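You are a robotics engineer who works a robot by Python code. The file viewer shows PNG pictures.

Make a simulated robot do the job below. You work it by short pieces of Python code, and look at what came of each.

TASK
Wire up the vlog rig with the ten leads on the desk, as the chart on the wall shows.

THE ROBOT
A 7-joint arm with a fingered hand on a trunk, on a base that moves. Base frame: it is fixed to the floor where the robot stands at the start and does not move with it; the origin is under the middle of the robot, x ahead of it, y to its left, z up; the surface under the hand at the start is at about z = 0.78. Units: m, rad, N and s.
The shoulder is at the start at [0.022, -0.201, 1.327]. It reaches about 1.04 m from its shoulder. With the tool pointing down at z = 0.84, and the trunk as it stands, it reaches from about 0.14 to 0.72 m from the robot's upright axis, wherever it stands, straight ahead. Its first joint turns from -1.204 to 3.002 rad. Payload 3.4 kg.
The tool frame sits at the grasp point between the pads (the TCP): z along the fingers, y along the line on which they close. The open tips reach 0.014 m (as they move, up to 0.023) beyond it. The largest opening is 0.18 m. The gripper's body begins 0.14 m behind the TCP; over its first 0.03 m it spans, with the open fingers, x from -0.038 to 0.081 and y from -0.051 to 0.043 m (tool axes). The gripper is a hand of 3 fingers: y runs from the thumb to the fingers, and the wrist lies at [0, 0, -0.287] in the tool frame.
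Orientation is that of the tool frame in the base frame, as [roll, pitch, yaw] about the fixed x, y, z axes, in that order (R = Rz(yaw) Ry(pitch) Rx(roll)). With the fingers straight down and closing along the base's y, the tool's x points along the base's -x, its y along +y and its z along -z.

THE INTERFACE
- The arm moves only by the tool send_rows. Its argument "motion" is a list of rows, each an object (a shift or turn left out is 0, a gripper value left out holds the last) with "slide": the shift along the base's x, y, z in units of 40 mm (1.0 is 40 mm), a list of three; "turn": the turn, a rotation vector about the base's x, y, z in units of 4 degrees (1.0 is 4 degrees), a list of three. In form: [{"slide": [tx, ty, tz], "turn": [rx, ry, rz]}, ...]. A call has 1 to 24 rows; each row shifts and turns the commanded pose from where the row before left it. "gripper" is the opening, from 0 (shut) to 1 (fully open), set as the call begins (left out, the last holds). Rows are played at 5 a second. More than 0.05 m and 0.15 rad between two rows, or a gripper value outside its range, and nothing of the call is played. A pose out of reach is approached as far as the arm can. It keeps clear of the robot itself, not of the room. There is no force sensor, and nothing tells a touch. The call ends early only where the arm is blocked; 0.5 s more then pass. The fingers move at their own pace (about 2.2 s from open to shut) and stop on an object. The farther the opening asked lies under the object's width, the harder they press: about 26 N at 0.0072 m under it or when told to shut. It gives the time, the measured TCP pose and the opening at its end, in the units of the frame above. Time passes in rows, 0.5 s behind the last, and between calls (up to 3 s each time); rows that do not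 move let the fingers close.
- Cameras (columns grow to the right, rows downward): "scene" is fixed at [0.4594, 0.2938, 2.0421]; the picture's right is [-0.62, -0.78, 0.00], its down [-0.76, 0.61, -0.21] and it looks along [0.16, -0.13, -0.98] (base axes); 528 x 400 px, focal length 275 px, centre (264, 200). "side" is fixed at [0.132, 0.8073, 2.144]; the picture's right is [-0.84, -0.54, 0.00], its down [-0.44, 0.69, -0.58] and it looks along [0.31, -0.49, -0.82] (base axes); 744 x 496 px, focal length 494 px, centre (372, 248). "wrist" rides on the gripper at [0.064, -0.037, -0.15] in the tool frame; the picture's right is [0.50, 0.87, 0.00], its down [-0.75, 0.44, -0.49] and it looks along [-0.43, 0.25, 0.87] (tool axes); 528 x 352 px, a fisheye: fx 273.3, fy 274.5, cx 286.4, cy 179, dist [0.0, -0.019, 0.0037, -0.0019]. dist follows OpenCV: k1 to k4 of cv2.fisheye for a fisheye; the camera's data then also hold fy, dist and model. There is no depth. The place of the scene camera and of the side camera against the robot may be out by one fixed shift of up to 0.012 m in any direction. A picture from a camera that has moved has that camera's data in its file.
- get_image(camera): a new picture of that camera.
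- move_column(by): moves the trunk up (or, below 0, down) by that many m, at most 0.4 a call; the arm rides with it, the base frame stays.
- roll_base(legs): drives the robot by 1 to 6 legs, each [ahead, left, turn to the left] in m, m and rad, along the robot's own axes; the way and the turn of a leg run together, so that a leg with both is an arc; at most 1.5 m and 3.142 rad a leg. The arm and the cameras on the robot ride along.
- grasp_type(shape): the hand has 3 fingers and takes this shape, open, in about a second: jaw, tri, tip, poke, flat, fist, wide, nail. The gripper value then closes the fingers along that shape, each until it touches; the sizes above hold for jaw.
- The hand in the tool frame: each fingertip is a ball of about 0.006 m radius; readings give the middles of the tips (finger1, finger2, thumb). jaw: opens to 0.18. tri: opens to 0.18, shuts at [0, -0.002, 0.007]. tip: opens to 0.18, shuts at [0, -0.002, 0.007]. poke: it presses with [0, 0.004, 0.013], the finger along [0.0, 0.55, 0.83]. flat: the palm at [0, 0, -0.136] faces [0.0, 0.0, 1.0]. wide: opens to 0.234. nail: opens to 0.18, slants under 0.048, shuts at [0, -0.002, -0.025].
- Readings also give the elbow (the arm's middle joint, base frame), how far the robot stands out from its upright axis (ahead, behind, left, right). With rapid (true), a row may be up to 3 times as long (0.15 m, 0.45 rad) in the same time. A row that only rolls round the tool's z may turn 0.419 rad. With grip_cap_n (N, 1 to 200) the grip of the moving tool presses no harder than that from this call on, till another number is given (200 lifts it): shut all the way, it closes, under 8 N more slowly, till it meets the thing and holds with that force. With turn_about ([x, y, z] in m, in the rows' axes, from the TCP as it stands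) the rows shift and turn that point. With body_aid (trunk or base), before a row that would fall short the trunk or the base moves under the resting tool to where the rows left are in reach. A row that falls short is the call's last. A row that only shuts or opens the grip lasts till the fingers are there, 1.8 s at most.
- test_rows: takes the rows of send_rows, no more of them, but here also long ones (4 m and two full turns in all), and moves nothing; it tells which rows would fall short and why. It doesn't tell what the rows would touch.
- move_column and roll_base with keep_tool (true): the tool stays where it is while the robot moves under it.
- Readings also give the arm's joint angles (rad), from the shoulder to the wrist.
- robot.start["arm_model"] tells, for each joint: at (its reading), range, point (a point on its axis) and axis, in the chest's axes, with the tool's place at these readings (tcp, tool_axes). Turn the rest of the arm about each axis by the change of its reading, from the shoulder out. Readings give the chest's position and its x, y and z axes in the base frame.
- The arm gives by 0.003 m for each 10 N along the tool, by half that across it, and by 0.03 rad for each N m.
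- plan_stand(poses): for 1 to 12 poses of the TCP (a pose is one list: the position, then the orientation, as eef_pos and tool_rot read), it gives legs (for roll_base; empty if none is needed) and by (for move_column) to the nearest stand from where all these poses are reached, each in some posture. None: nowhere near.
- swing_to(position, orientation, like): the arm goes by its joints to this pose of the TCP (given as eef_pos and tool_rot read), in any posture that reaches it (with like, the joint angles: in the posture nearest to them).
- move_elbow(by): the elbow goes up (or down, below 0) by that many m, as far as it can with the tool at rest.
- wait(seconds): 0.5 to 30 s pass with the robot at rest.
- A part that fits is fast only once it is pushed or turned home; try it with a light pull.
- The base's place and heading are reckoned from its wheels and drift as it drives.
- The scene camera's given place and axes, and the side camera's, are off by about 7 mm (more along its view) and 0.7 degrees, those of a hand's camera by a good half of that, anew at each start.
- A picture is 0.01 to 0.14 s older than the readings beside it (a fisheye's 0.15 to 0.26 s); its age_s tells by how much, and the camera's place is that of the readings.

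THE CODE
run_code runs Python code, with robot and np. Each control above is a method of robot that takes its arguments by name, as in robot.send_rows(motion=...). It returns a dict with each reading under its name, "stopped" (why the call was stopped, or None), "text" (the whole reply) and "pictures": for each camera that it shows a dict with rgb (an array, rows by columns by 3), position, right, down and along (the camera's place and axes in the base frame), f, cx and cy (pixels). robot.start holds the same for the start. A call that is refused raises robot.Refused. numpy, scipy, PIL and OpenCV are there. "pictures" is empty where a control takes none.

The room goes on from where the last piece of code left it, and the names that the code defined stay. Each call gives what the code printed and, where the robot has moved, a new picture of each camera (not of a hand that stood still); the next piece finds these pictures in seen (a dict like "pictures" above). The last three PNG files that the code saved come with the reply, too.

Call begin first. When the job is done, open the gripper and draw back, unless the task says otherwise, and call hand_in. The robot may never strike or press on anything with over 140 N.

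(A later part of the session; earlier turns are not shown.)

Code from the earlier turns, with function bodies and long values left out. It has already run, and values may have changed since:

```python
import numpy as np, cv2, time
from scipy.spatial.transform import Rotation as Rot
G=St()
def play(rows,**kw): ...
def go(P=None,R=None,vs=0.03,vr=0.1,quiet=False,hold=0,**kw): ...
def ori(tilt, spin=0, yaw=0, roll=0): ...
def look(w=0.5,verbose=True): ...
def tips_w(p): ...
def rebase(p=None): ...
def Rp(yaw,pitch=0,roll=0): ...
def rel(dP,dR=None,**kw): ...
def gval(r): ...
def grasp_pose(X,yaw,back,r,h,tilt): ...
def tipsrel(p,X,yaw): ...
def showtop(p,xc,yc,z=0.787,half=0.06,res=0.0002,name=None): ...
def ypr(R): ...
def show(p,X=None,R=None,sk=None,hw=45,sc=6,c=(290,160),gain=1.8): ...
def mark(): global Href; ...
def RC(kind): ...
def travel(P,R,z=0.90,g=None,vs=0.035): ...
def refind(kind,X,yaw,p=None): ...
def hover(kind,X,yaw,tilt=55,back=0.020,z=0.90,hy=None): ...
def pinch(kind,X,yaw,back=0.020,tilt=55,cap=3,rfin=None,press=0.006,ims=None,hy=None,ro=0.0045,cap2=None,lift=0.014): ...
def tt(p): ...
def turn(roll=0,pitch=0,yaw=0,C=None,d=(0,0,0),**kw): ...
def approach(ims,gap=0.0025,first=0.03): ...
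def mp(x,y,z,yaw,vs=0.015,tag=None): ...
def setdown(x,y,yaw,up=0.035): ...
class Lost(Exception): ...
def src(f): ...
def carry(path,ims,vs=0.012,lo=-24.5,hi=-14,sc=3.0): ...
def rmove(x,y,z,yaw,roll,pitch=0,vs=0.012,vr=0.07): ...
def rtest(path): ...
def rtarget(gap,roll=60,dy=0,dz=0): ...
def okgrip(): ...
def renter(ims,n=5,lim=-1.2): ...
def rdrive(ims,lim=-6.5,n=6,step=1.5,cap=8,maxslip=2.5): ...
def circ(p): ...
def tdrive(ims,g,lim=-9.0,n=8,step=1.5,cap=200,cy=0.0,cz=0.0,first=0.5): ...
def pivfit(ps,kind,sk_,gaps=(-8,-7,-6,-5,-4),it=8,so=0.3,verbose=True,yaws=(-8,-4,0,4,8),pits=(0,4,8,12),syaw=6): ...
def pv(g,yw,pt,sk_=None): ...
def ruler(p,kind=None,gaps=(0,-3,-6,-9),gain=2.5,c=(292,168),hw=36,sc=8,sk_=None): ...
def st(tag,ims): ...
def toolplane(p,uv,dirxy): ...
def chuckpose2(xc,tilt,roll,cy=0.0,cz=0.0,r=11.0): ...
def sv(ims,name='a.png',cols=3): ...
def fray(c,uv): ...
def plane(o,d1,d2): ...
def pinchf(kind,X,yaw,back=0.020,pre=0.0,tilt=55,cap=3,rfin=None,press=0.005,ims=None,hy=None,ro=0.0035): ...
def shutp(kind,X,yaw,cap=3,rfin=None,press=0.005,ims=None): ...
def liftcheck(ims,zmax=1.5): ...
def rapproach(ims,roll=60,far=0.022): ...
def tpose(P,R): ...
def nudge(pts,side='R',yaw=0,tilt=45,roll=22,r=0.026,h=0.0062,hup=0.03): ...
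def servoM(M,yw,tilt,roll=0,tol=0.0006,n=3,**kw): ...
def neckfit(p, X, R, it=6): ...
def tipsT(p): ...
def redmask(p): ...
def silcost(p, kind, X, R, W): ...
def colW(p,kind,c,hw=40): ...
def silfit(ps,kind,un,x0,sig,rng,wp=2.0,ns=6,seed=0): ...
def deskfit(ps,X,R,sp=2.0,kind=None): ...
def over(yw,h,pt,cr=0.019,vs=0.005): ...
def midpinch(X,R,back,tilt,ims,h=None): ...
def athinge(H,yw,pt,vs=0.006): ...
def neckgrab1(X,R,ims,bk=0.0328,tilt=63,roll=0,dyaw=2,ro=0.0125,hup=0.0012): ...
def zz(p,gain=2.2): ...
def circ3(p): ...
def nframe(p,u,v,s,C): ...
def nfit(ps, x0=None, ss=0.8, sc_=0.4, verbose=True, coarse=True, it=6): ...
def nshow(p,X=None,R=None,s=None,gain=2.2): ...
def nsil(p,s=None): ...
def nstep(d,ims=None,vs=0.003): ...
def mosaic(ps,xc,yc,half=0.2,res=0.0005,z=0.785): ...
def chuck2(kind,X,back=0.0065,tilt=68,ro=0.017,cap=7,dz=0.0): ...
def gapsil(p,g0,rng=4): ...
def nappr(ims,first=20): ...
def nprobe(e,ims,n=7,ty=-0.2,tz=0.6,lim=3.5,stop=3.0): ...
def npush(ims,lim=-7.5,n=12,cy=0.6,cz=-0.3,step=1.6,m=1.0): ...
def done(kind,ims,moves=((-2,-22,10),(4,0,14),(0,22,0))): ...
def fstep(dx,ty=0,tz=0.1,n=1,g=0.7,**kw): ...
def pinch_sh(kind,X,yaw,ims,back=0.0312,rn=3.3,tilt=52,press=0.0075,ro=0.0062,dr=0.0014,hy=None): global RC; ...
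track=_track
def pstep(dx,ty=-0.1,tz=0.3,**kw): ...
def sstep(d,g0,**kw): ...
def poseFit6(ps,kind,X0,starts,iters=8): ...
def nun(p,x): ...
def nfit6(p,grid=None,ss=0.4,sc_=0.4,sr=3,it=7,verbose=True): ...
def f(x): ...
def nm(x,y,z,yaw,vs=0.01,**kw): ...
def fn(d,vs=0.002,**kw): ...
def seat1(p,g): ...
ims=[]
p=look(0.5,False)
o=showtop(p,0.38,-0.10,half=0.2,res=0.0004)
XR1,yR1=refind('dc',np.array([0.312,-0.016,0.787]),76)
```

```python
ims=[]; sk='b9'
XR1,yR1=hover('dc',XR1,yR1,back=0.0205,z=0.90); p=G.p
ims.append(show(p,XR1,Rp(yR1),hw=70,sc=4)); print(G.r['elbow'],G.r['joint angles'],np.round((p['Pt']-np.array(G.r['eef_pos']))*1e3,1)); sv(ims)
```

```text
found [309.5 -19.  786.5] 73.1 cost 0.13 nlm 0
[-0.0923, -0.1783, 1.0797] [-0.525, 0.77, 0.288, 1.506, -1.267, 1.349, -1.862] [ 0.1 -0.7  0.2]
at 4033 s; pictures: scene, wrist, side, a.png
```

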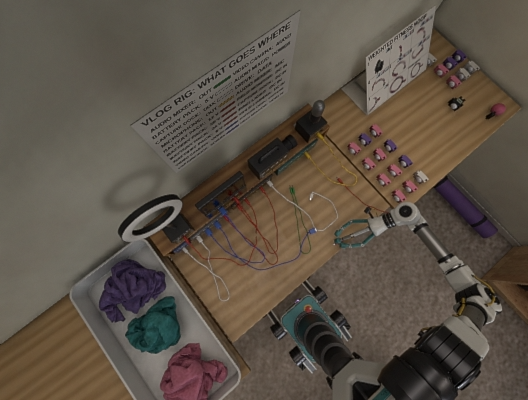

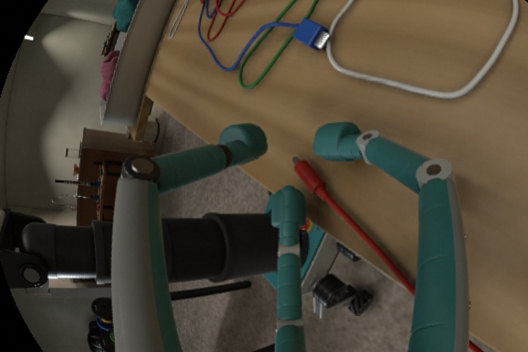

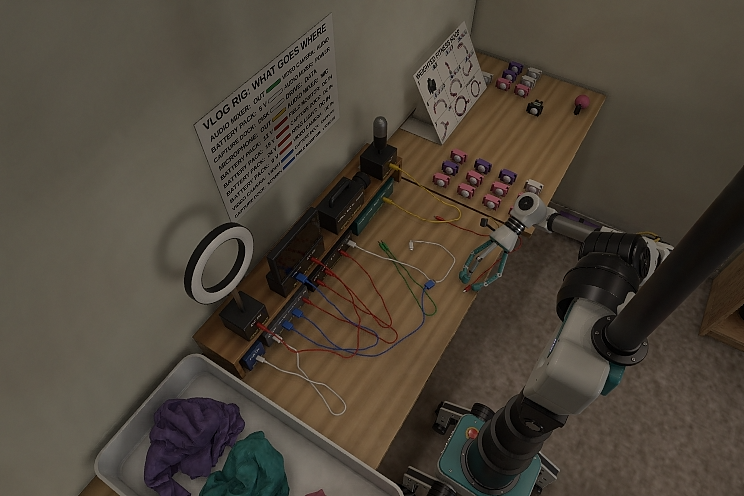

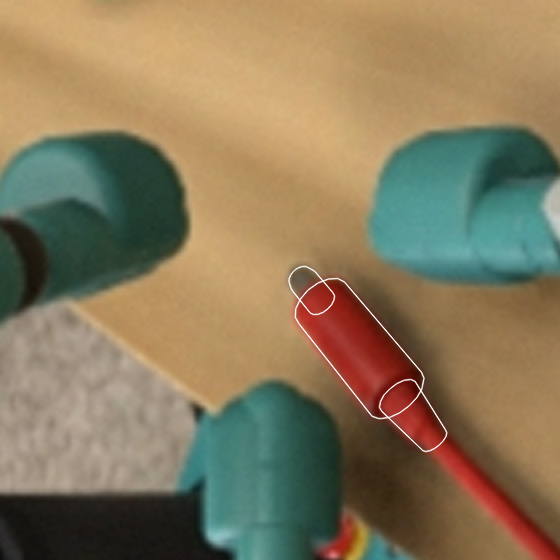

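```python
ims=[]
try:
    Xf,Rf=pinch('dc',XR1,yR1,back=0.0205,cap=3,ims=ims,press=0.005,lift=0,ro=0.004); print(tt(G.p))
    rel([0,0,0.003],vs=0.003); p=look(0.5,False); print(tt(p),G.r['width'])
    rel([0,0,0.002],vs=0.003); G.ft=[[],[],[]]; G.tz=0.3; G.ty=0.7; p=look(0.5,False); X,R=track(p,5); print(np.round(X*1e3,1),np.round(ypr(R),1),tipsrel(p,X,ypr(R)[0]),tt(p),G.r['width']); ims.append(show(p,X,R))
    r=carry([(0.33,-0.03,0.790,68),(0.355,-0.045,0.791,60)],ims,vs=0.01)
finally: sv(ims)
```

```text
down [[-21.8, -13.4, 2.6], [-22.1, 15.2, 2.2], [-8.0, 0.4, 21.7]]
shut 0.0122 [[-21.1, -10.7, 0.7], [-20.5, 11.5, 0.7], [-14.3, -0.2, 11.9]] [-1.45  1.41 -0.  ] 0.8 lag [-1.3 -1.6 -0.4]
[[10.8, 4.3, 6.0], [-11.4, 4.0, 6.5], [0.3, -8.8, 5.2]]
[[10.8, 4.3, 6.0], [-11.4, 4.0, 6.5], [0.3, -8.8, 5.2]] 0.0122
[307.9 -18.7 791.6] [72.8  0.6  0. ] [[-20.7, -10.4, 0.1], [-20.3, 11.8, 0.1], [-13.9, 0.1, 11.3]] [[10.8, 4.3, 6.0], [-11.4, 4.0, 6.5], [0.3, -8.8, 5.2]] 0.0122
at [332. -29. 792.] [67.3  0.7  0. ] mid [-20.3   0.7   0.3] c 0.25 n 0
        [[10.8, 4.3, 6.0], [-11.4, 4.0, 6.5], [0.3, -8.8, 5.2]] 0.0122
at [355. -45. 790.] [60.  -0.8  0. ] mid [-20.4   0.7   0.4] c 0.18 n 0
        [[10.8, 4.3, 6.0], [-11.4, 4.0, 6.5], [0.3, -8.8, 5.2]] 0.0122
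at 4051 s; pictures: scene, wrist, side, a.png
```

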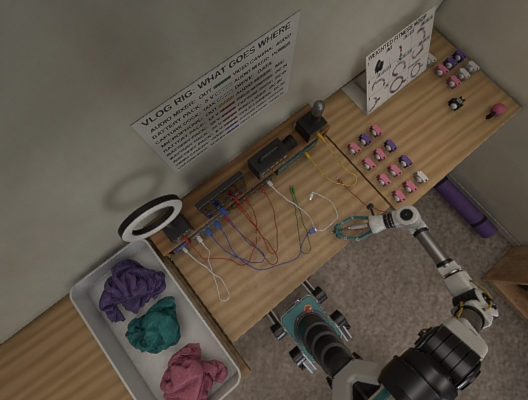

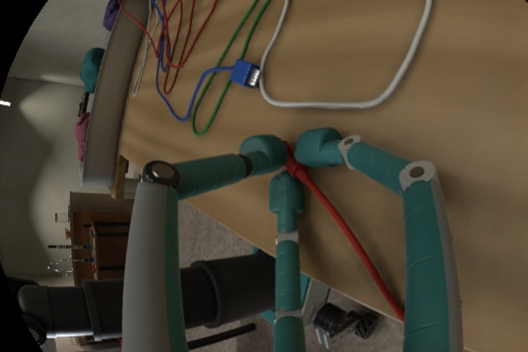

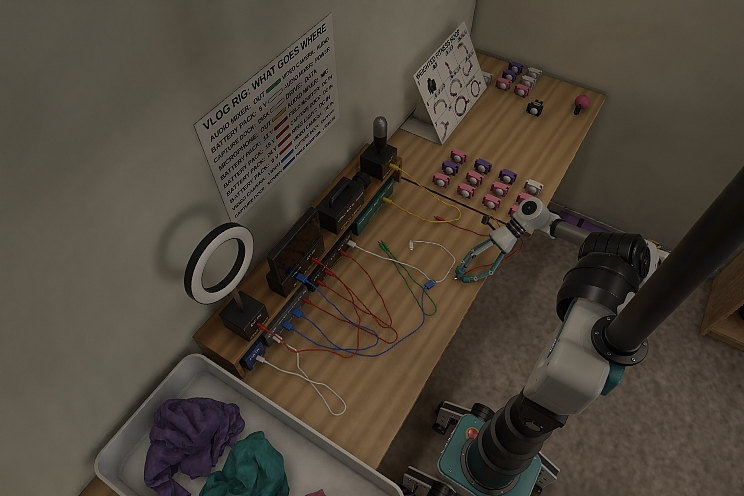

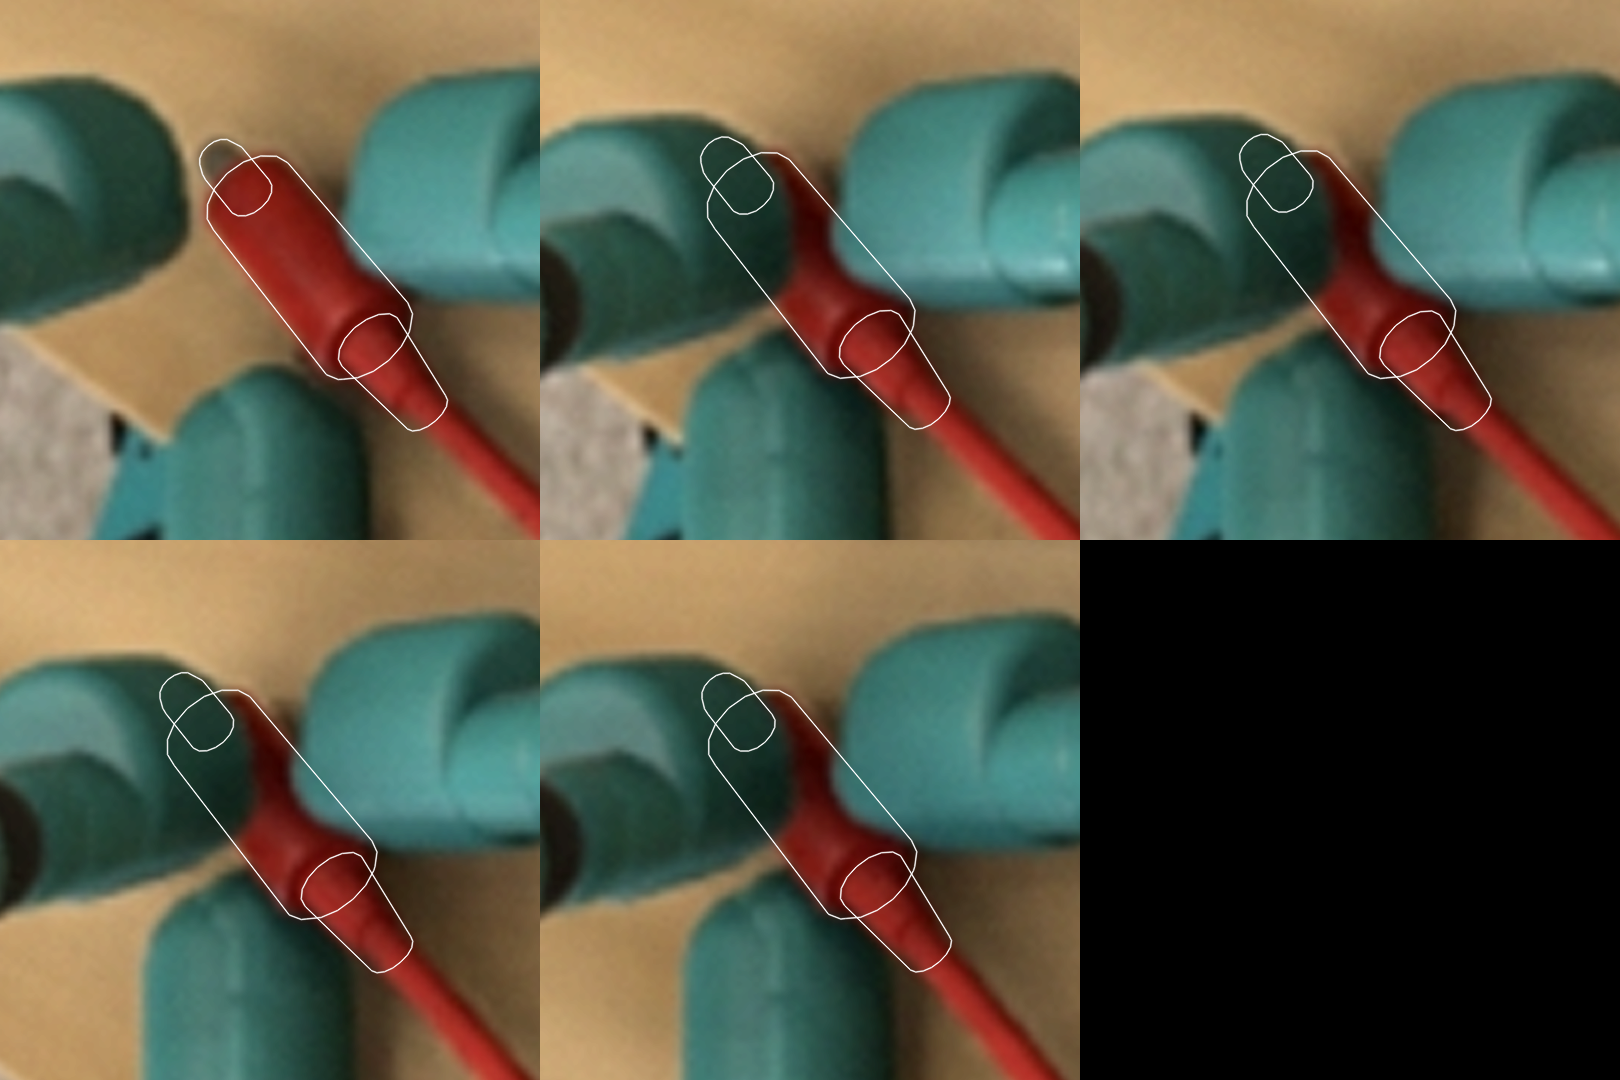

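```python
def tpath(path):
    p=G.p; P0,R0_=p['Pt'],p['Rt']; rows=[]
    for q in path:
        Rt=Rp(q[3])@G.H[1].T; Pt=np.array(q[:3])-Rt@G.H[0]
        rows.append({'slide':((Pt-P0)/0.04).tolist(),'turn':(Rot.from_matrix(Rt@R0_.T).as_rotvec()/np.radians(4)).tolist()}); P0,R0_=Pt,Rt
    return robot.test_rows(motion=rows)['text'].split('\n')[0][:300]
path=[(0.375,-0.05,0.815,54),(0.42,-0.03,0.835,46),(0.47,0.02,0.84,38),(0.53,0.07,0.838,28),(0.59,0.11,0.832,16),(0.64,0.127,0.824,5),(0.672,0.1275,0.8165,0.5)]
print(tpath(path+[(0.703,0.1278,0.8161,0.5)]))
ims=[]
try:
    r=carry(path[:4],ims,vs=0.014); print(G.r['elbow'],G.r['joint angles'])
finally: sv(ims,cols=2)
```

```text
every row is in reach
at [374. -50. 816.] [53.4  1.5  0. ] mid [-20.6   0.6   0.5] c 0.28 n 0
        [[10.8, 4.3, 6.0], [-11.4, 4.0, 6.5], [0.3, -8.8, 5.2]] 0.0122
at [420. -30. 835.] [47.6 -1.1  0. ] mid [-20.3   0.9  -0.2] c 0.33 n 0
        [[10.8, 4.3, 6.0], [-11.4, 4.0, 6.5], [0.3, -8.8, 5.2]] 0.0122
at [470.  20. 839.] [39.1 -2.4  0. ] mid [-20.4   1.   -0.3] c 0.28 n 8
        [[10.8, 4.3, 6.0], [-11.4, 4.0, 6.5], [0.3, -8.8, 5.2]] 0.0122
at [532.  71. 838.] [27.7  1.  -0. ] mid [-20.9   0.6   0.6] c 0.23 n 20
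        [[10.8, 4.3, 6.0], [-11.4, 4.0, 6.5], [0.3, -8.8, 5.2]] 0.0122
[-0.0583, -0.1008, 1.0024] [-0.321, 0.529, 0.113, 1.869, -2.049, 0.693, -0.691]
at 4059 s; pictures: scene, wrist, side, a.png
```

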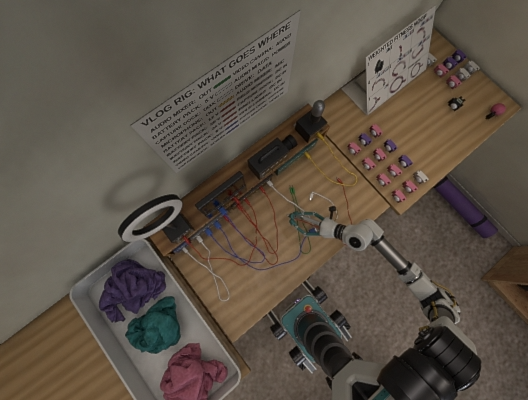

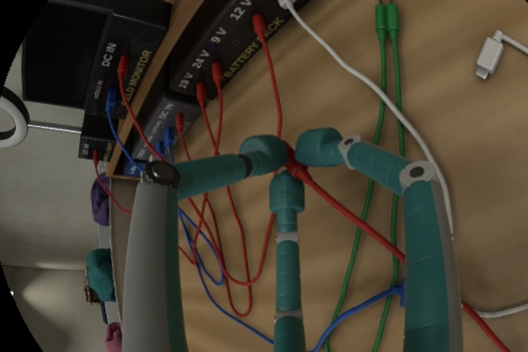

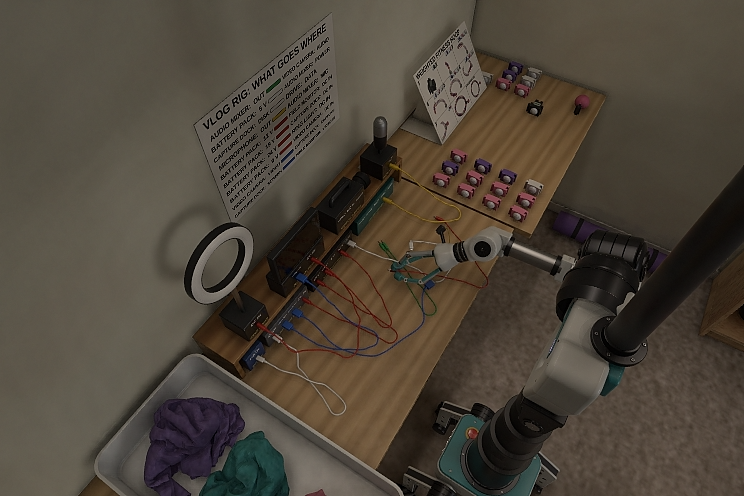

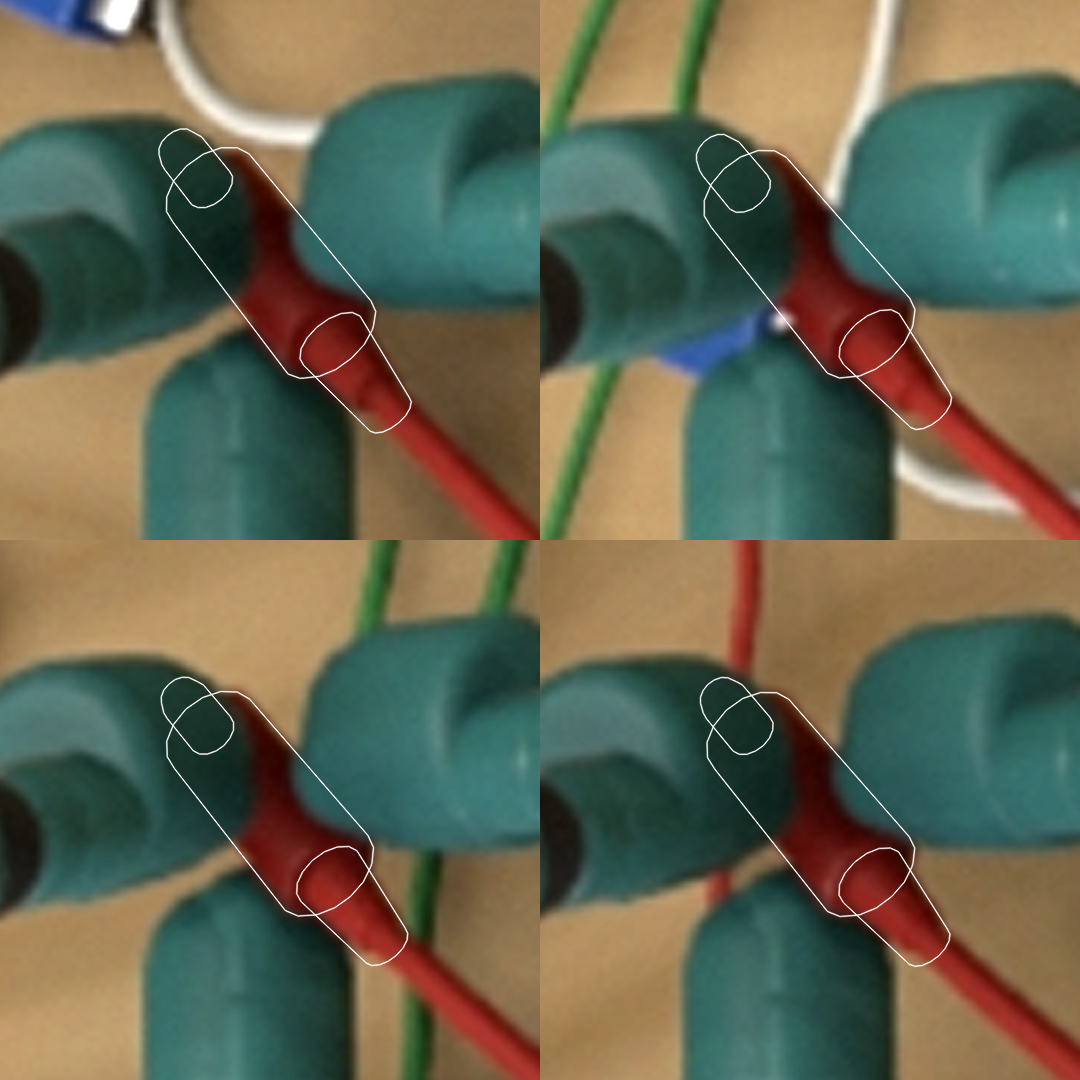

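```python
ims=[]
try:
    r=carry([(0.58,0.105,0.838,18),(0.625,0.123,0.834,8),(0.655,0.1275,0.825,2),(0.678,0.1275,0.8165,0.5)],ims,vs=0.012); print(G.r['elbow'],G.r['joint angles'])
    if r is not None:
        mark(); p,X,R=approach(ims,first=0)
finally: sv(ims)
```

```text
at [579. 104. 838.] [17.7  0.4  0. ] mid [-20.9   0.6   0.7] c 0.26 n 23
        [[10.8, 4.3, 6.0], [-11.4, 4.0, 6.5], [0.3, -8.8, 5.2]] 0.0122
at [624. 123. 834.] [ 8.4  0.6 -0. ] mid [-20.8   0.7   0.5] c 0.21 n 19
        [[10.8, 4.3, 6.0], [-11.4, 4.0, 6.5], [0.3, -8.8, 5.2]] 0.0122
at [638. 124. 831.] [5.7 0.5 0. ] mid [-21.    0.6   0.7] c 0.25 n 17
        [[10.8, 4.3, 6.0], [-11.4, 4.0, 6.5], [0.3, -8.8, 5.2]] 0.0122
at [639. 125. 830.] [5.8 0.7 0. ] mid [-21.1   0.6   0.8] c 0.19 n 17
        [[10.8, 4.3, 6.0], [-11.4, 4.0, 6.5], [0.3, -8.8, 5.2]] 0.0122
[0.0284, 0.1597, 0.9484] [-0.059, -0.188, 0.284, 1.864, -2.861, 0.876, -0.545]
8 tip [-64.48  -0.55  14.16] ypr [ 5.7  0.3 -0.1] mid [-20.8   0.8   0.4] oc [-53.8   5.8   3.5 -16.4] lag [ 0.7  0.4 -0.4] c 0.23 n 17 t 4068
3 tip [-64.38  -0.43  13.97] ypr [ 5.8  0.1 -0.1] mid [-20.9   0.7   0.5] oc [-53.9   5.8   3.5 -16.1] lag [-60.7  -3.3  13.7] c 0.27 n 17 t 4069
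al tip [-64.4   -0.47  13.97] ypr [ 5.8  0.  -0.1] mid [-20.9   0.7   0.5] oc [-53.9   5.8   3.5 -16.1] lag [-122.5   -7.1   27.6] c 0.25 n 17 t 4070
al tip [-64.46  -0.46  14.01] ypr [ 5.8  0.  -0.1] mid [-20.9   0.7   0.5] oc [-53.9   5.8   3.5 -16.2] lag [-184.3  -10.9   41.6] c 0.24 n 17 t 4072
al tip [-64.37  -0.47  14.05] ypr [ 5.7  0.2 -0.1] mid [-20.9   0.7   0.5] oc [-53.8   5.8   3.5 -16.2] lag [-246.1  -14.6   55.6] c 0.23 n 17 t 4073
al tip [-64.4   -0.46  14.05] ypr [ 5.8  0.1 -0.1] mid [-20.9   0.7   0.5] oc [-53.8   5.9   3.5 -16.2] lag [-307.9  -18.4   69.5] c 0.25 n 17 t 4074
at 4074 s; pictures: scene, wrist, side, a.png
```

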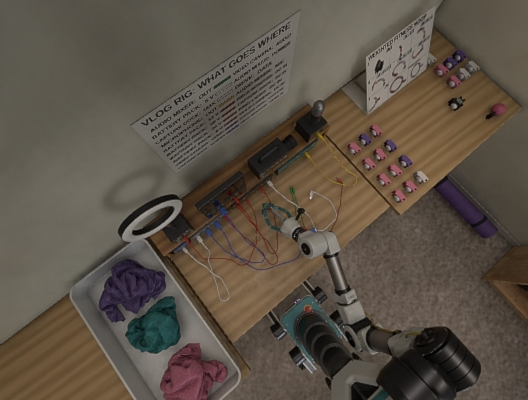

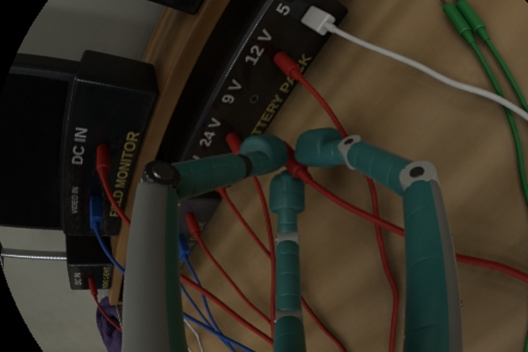

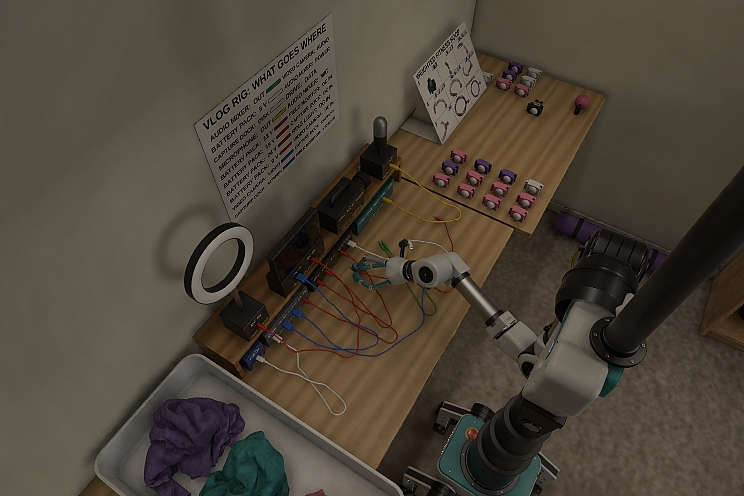

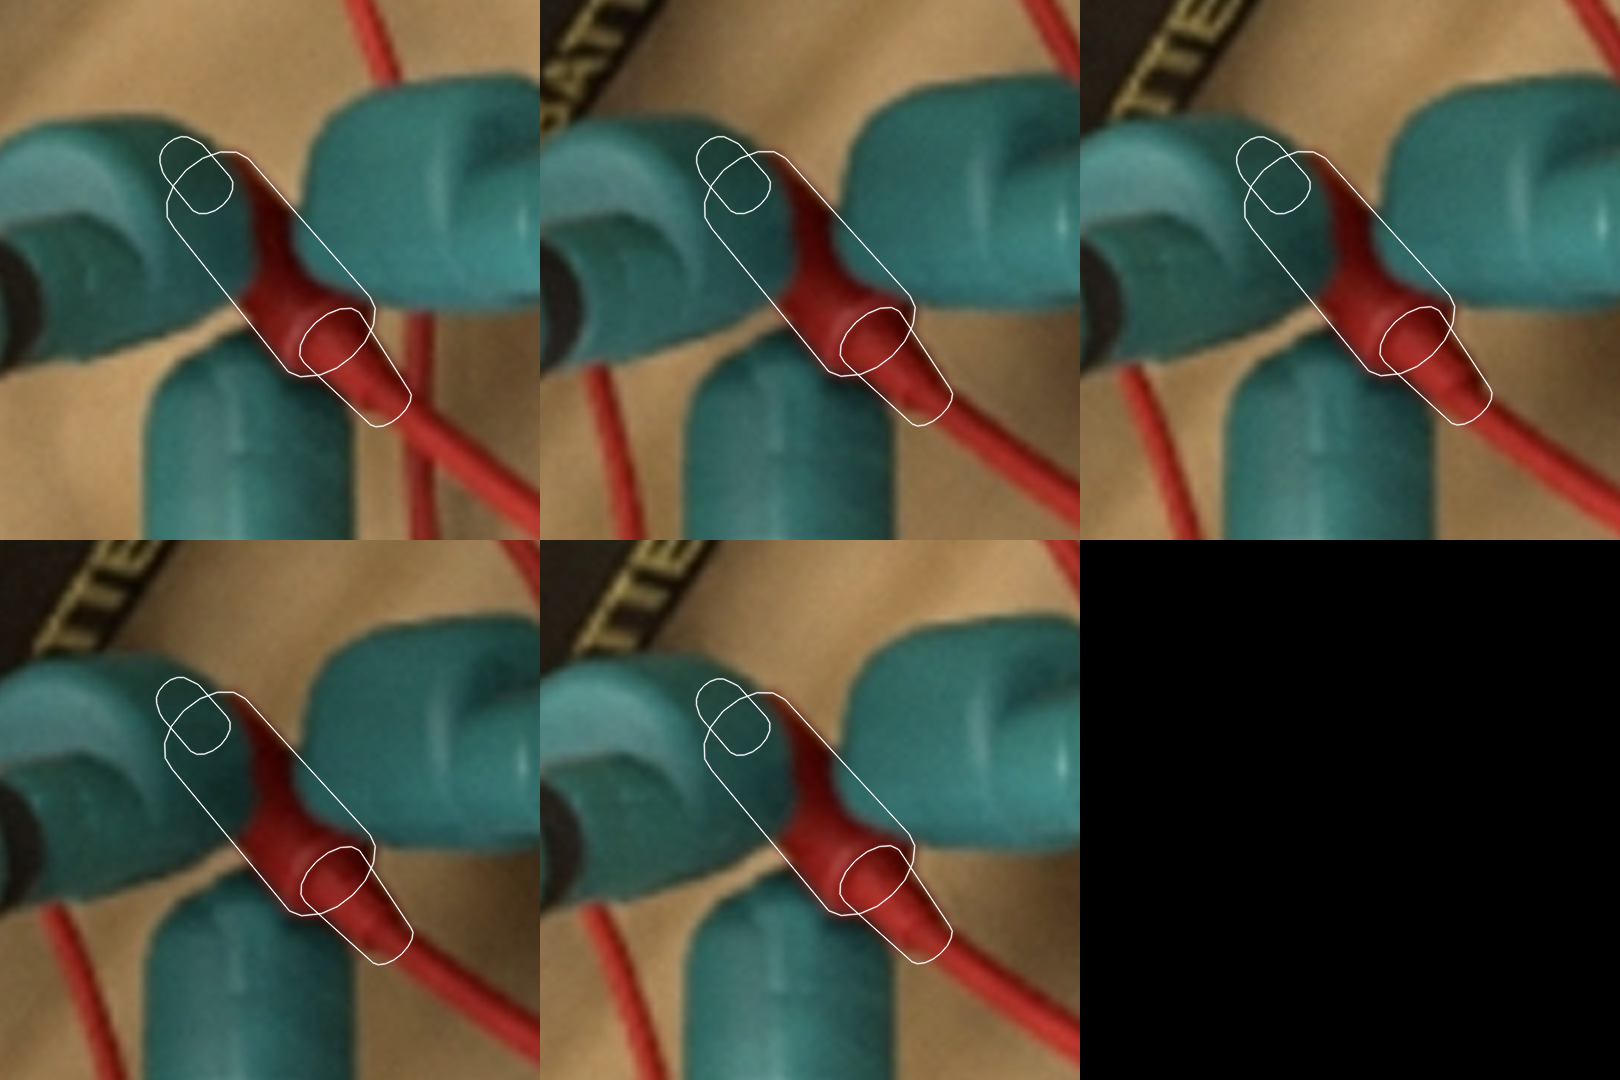

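```python
rebase(); print(G.r['elbow'],G.r['joint angles'])
print(tpath([(0.678,0.1275,0.8165,0.5),(0.703,0.1278,0.8161,0.5)]))
for j in robot.start['arm_model']['joints'] if isinstance(robot.start['arm_model'],dict) and 'joints' in robot.start['arm_model'] else [robot.start['arm_model']]: print(j)
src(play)
```

```text
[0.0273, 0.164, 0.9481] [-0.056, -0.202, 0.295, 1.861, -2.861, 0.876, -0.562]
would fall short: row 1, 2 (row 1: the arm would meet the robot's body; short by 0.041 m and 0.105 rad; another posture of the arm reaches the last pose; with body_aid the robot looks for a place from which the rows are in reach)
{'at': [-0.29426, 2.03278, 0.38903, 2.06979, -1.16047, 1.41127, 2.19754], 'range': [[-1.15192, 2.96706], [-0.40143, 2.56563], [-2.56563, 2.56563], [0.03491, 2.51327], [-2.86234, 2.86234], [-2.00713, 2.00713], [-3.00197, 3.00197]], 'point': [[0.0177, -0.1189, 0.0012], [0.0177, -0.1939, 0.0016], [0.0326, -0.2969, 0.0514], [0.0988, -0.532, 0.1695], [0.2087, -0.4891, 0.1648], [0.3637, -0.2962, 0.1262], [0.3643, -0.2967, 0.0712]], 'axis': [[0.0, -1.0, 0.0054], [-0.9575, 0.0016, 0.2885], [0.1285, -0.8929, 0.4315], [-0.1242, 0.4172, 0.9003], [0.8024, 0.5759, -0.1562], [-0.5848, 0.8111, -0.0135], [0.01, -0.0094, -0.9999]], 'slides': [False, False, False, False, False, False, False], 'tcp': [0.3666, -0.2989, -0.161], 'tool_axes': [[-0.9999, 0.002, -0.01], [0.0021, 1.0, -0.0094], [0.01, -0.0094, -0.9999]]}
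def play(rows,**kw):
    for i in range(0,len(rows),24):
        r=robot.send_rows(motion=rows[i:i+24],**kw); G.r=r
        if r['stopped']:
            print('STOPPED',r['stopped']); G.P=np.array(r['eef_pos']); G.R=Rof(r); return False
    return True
at 4074 s; pictures: scene, wrist, side
```

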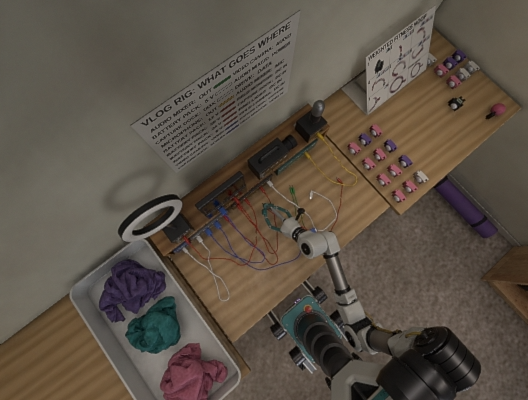

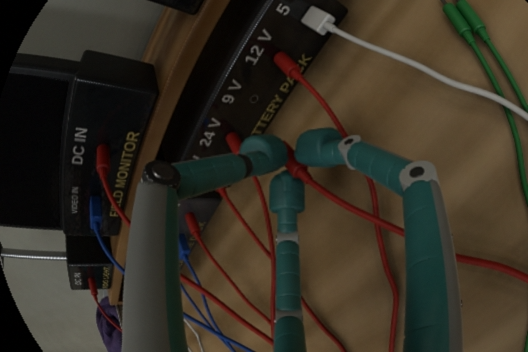

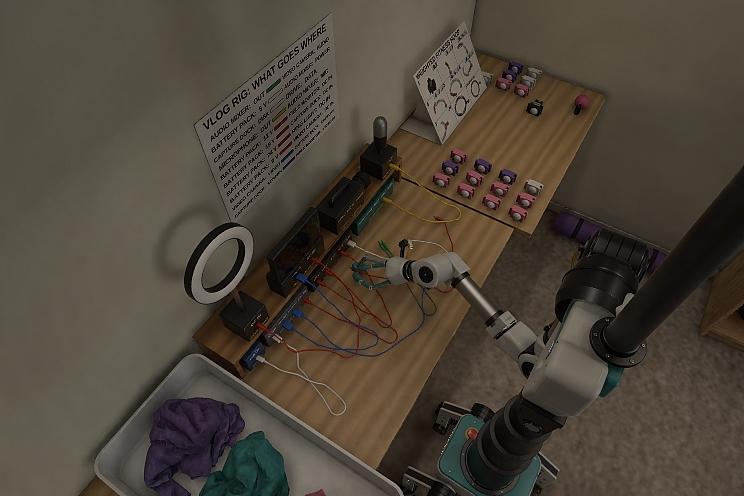

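```python
for q in [(0.64,0.127,0.788,8),(0.63,0.127,0.788,12),(0.62,0.127,0.788,16),(0.61,0.127,0.788,20)]:
    print(q,tpath([q[:2]+(0.82,q[3]),q,q[:2]+(0.83,q[3])]))
p=G.p; o=showtop(p,0.60,0.10,half=0.1,res=0.00025); sv(o)
```

```text
(0.64, 0.127, 0.788, 8) every row is in reach
(0.63, 0.127, 0.788, 12) every row is in reach
(0.62, 0.127, 0.788, 16) every row is in reach
(0.61, 0.127, 0.788, 20) every row is in reach
at 4074 s; pictures: scene, wrist, side, a.png
```

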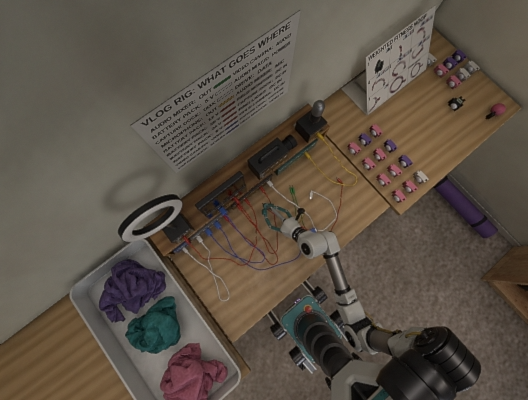

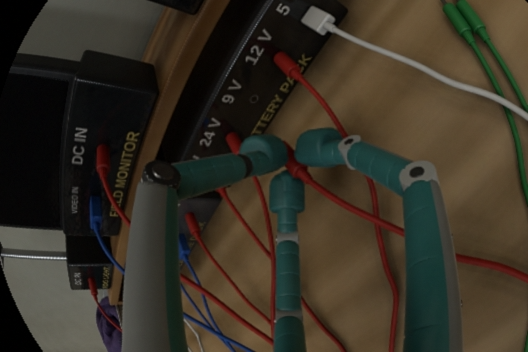

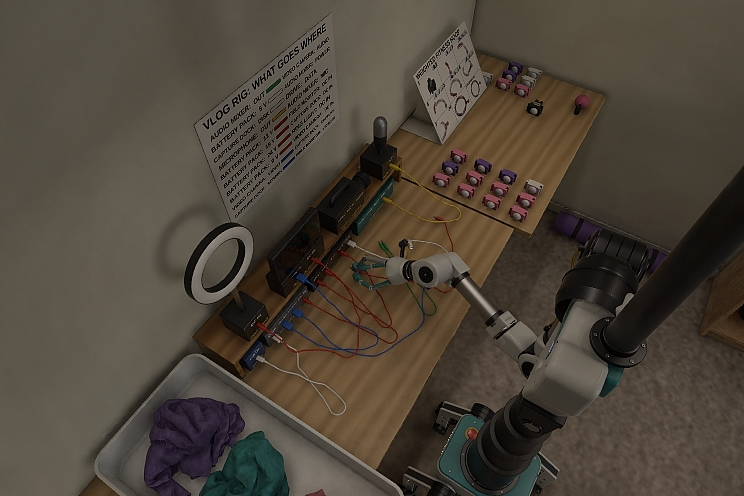

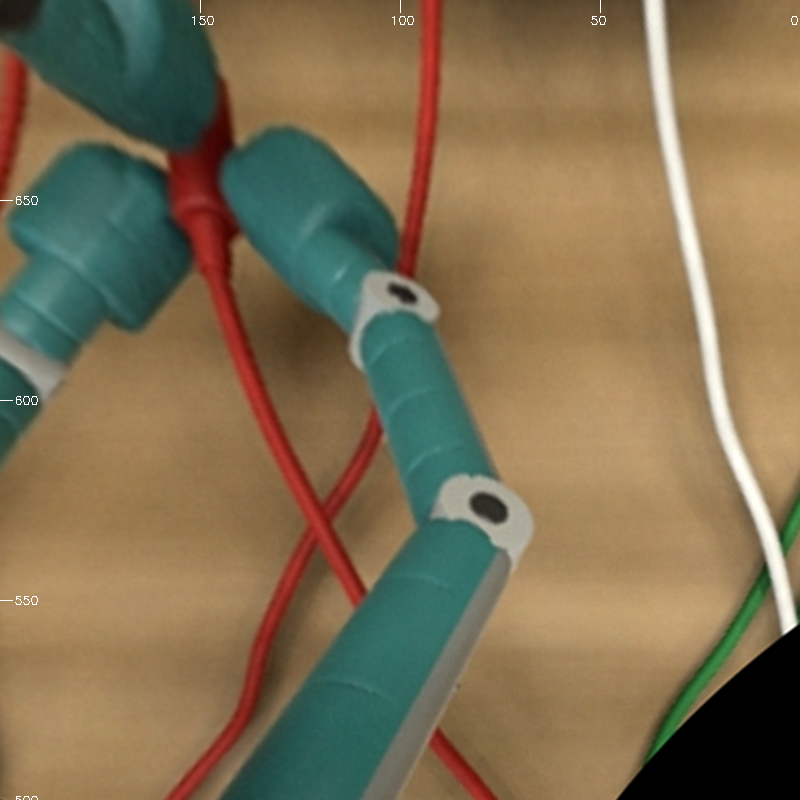

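```python
ims=[]
try:
    p,X,R=mp(0.637,0.133,0.815,13)
    p=setdown(0.637,0.135,14); XR1,yR1=refind('dc',np.array([0.637,0.135,0.787]),14); ims.append(show(p,XR1,Rp(yR1),hw=70,sc=4))
    print(G.r['elbow'],G.r['joint angles'],np.round((G.P-np.array(G.r['eef_pos']))*1e3,1))
finally: sv(ims)
```

```text
at [637. 132. 815.] [12.3  2.1  0. ] mid [-20.9   0.8   0.8] c 0.27 n 20
found [631.2 136.9 786.7] 25.8 cost 0.10 nlm 20
[0.0418, 0.1231, 0.9436] [-0.028, -0.098, 0.276, 1.824, -2.735, 0.986, -0.637] [-0.4  0.1  0.1]
at 4082 s; pictures: scene, wrist, side, a.png
```

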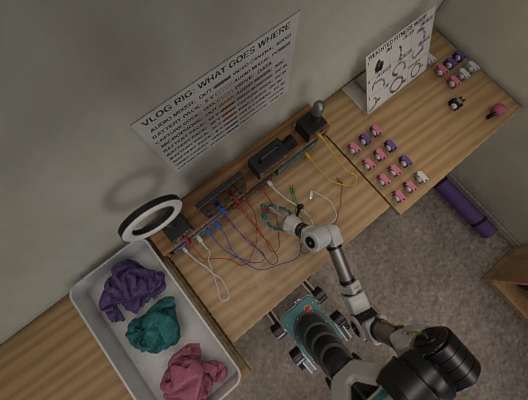

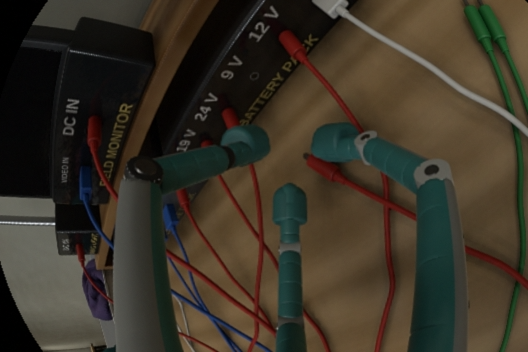

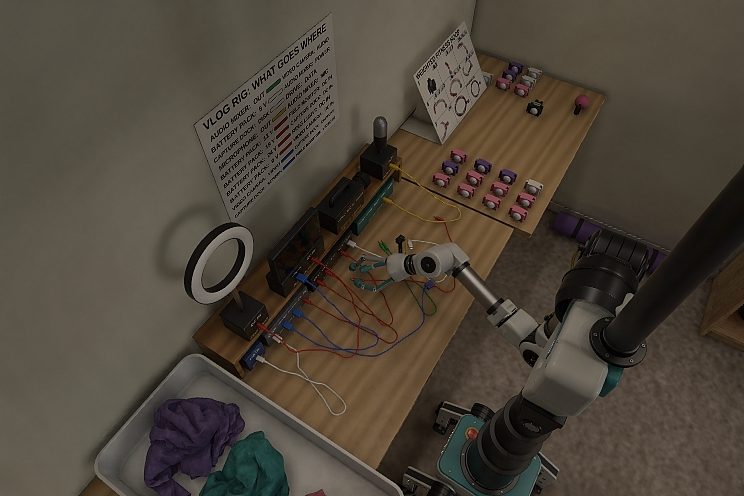

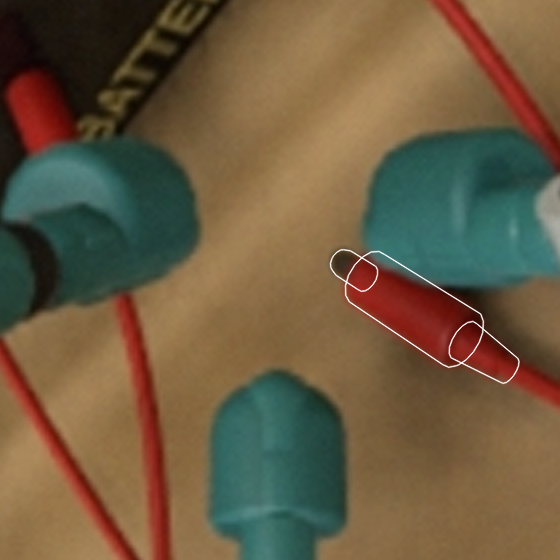

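```python
p=G.p; rebase()
Pa,Ra=np.array([0.56,0.09,0.90]),ori(52,90,22); Pb,Rb=np.array([0.45,-0.02,1.08]),ori(50,90,25)
print(tpose(Pa,Ra))
go(Pa,Ra,vs=0.025); look(0.5,False); print(tpose(Pb,Rb)); go(Pb,Rb,vs=0.035); print(G.r['elbow'],G.r['joint angles'])
```

```text
every row is in reach
go [0.56 0.09 0.9 ] err mm [-0.5 -0.6 -1.5] deg [-0.04  0.11 -0.3 ] w 0.0295 t 4083.6
every row is in reach
go [ 0.45 -0.02  1.08] err mm [-1.1  0.6 -0.3] deg [-0.25  0.14 -0.15] w 0.0295 t 4086.2
[0.0293, -0.0844, 0.9875] [-0.033, 0.431, 0.714, 2.3, -2.035, 1.719, -0.422]
at 4086 s; pictures: scene, wrist, side
```

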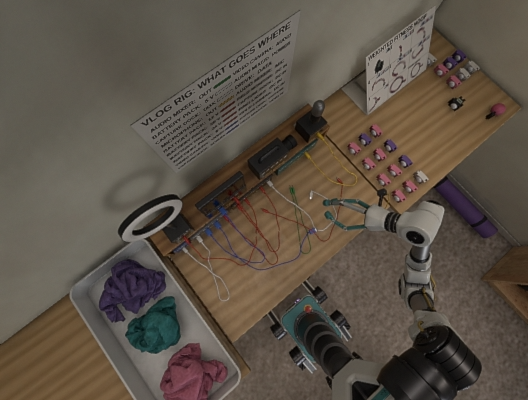

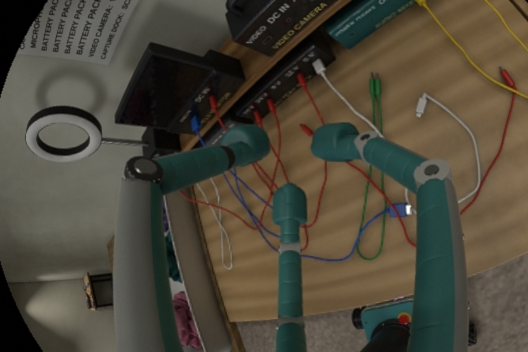

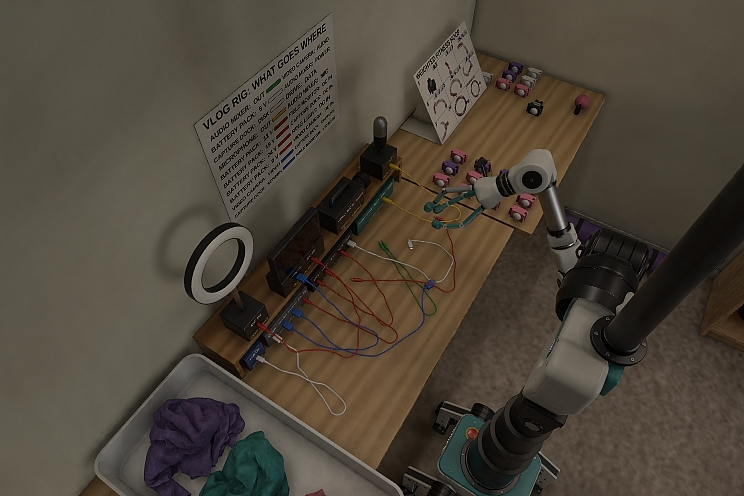

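```python
Pc,Rc=np.array([0.47,-0.02,1.08]),ori(60,90,0)
rpy=Rot.from_matrix(Rc).as_euler('xyz').tolist()
try:
    r=robot.swing_to(position=Pc.tolist(),orientation=rpy,like=[-0.3,1.1,-0.3,2.2,0.5,-0.8,-2.2]); G.r=r; print(r['text'][:300])
except robot.Refused as e: print('refused',e)
p=look(0.5,False); rebase(); print(G.r['elbow'],G.r['joint angles'],p['Pt'])
```

```text
refused it found no way there; nothing moved
[0.0293, -0.0844, 0.9875] [-0.033, 0.431, 0.714, 2.299, -2.035, 1.717, -0.424] [ 0.4494 -0.0191  1.0796]
at 4087 s; pictures: scene, wrist, side
```

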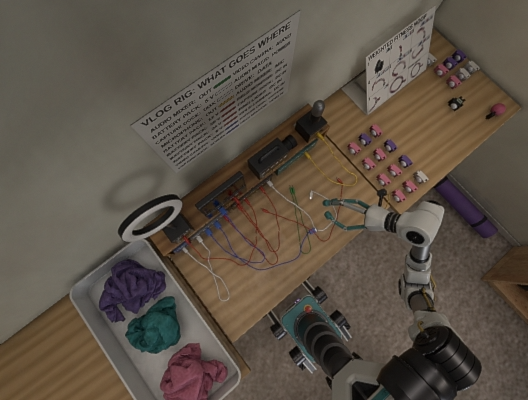

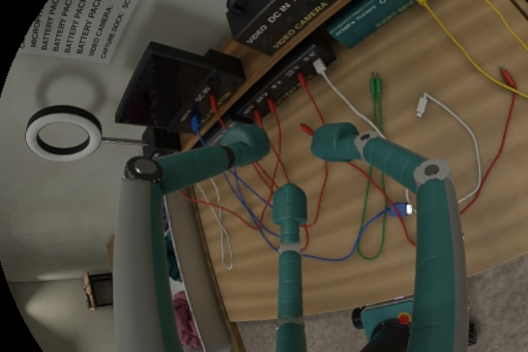

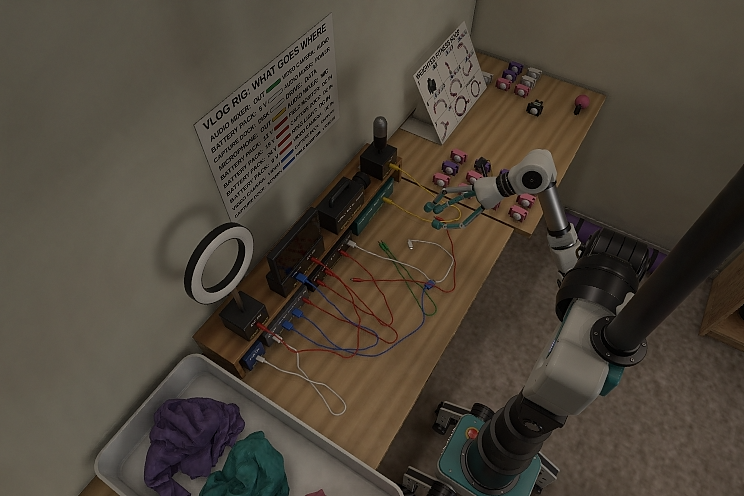

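```python
go(np.array([0.50,-0.02,1.05]),ori(68,90,15),vs=0.03); print(G.r['elbow'],G.r['joint angles'])
r=robot.move_elbow(by=0.25); G.r=r; print(r['elbow'],r['joint angles']); p=look(0.5,False); rebase()
Pc,Rc=np.array([0.50,-0.02,1.05]),ori(66,90,5)
rpy=Rot.from_matrix(Rc).as_euler('xyz').tolist(); j=G.r['joint angles']
try:
    r=robot.swing_to(position=Pc.tolist(),orientation=rpy,like=j[:4]+[j[4]+np.pi,-j[5],j[6]-np.pi if j[6]>0 else -2.5]); G.r=r; print(r['text'][:200])
except robot.Refused as e: print('refused',e)
p=look(0.5,False); rebase(); print(G.r['elbow'],G.r['joint angles'],p['Pt'])
```

```text
go [ 0.5  -0.02  1.05] err mm [ 0.8  1.5 -0.7] deg [ 0.26 -0.09  0.23] w 0.0295 t 4088.0
[-0.0215, 0.0381, 0.9465] [-0.162, 0.096, 0.71, 2.236, -2.107, 1.255, -0.71]
[-0.0697, -0.253, 1.1948] [-0.757, 1.101, 0.531, 2.271, -2.356, 0.408, 0.374]
t: 4094.7
eef_pos: [0.4997, -0.0193, 1.049]
tool_rot: [-1.987, 0.003, -1.487]
width: 0.0295
shape: jaw
fingertips: [[0.0183, 0.0112, 0.0067], [-0.0192, 0.0108, 0.0076], [0.0008, -0.0212, 0.0074]]
join
[-0.0777, -0.2033, 1.1075] [-0.538, 0.888, -0.009, 2.496, -0.08, -0.785, -2.243] [ 0.4997 -0.0205  1.0494]
at 4095 s; pictures: scene, wrist, side
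```

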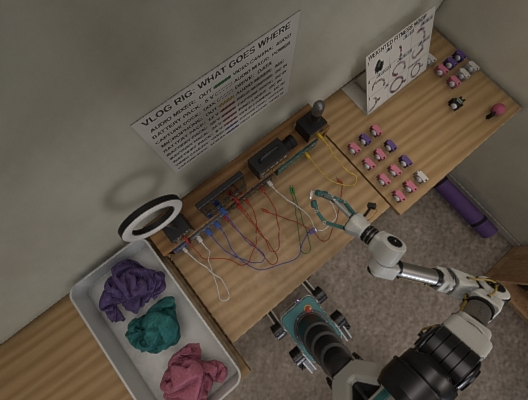

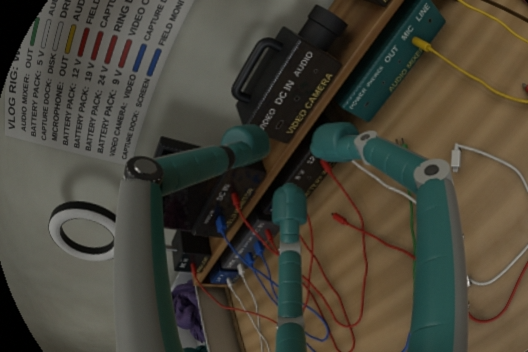

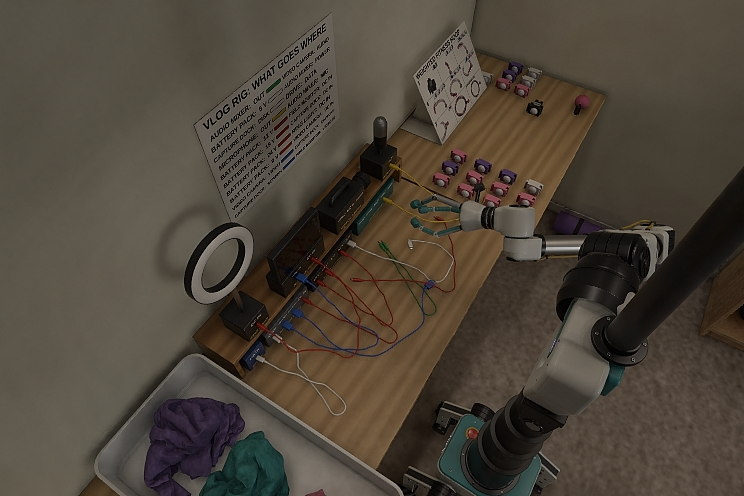

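```python
_go0=go
def go(P=None,R=None,**kw):
    e0=np.array(G.r['eef_pos']); P0=G.P.copy(); ok=_go0(P,R,**kw)
    miss=np.array(G.r['eef_pos'])-e0-(G.P-P0)
    if ok and np.linalg.norm(miss)>0.014:
        look(0.5,False); rebase(); raise Lost('move fell short by %s mm: %s'%(np.round(miss*1e3),G.r['joint angles']))
    return ok
ims=[]; sk='b9'
go(np.array([0.53,0.06,0.93]),ori(57,90,15),vs=0.03); look(0.5,False)
XR1,yR1=hover('dc',XR1,yR1,back=0.0205,z=0.88,hy=21); p=G.p
ims.append(show(p,XR1,Rp(yR1),hw=70,sc=4)); print(G.r['elbow'],G.r['joint angles']); sv(ims)
```

```text
go [0.53 0.06 0.93] err mm [-0.2 -1.3 -0.3] deg [-0.03  0.12  0.29] w 0.0295 t 4096.8
found [631.  136.9 786.7] 26.0 cost 0.10 nlm 20
[0.0707, -0.1293, 1.015] [0.091, 0.668, -0.681, 1.84, 0.058, -0.593, -2.52]
at 4101 s; pictures: scene, wrist, side, a.png
```

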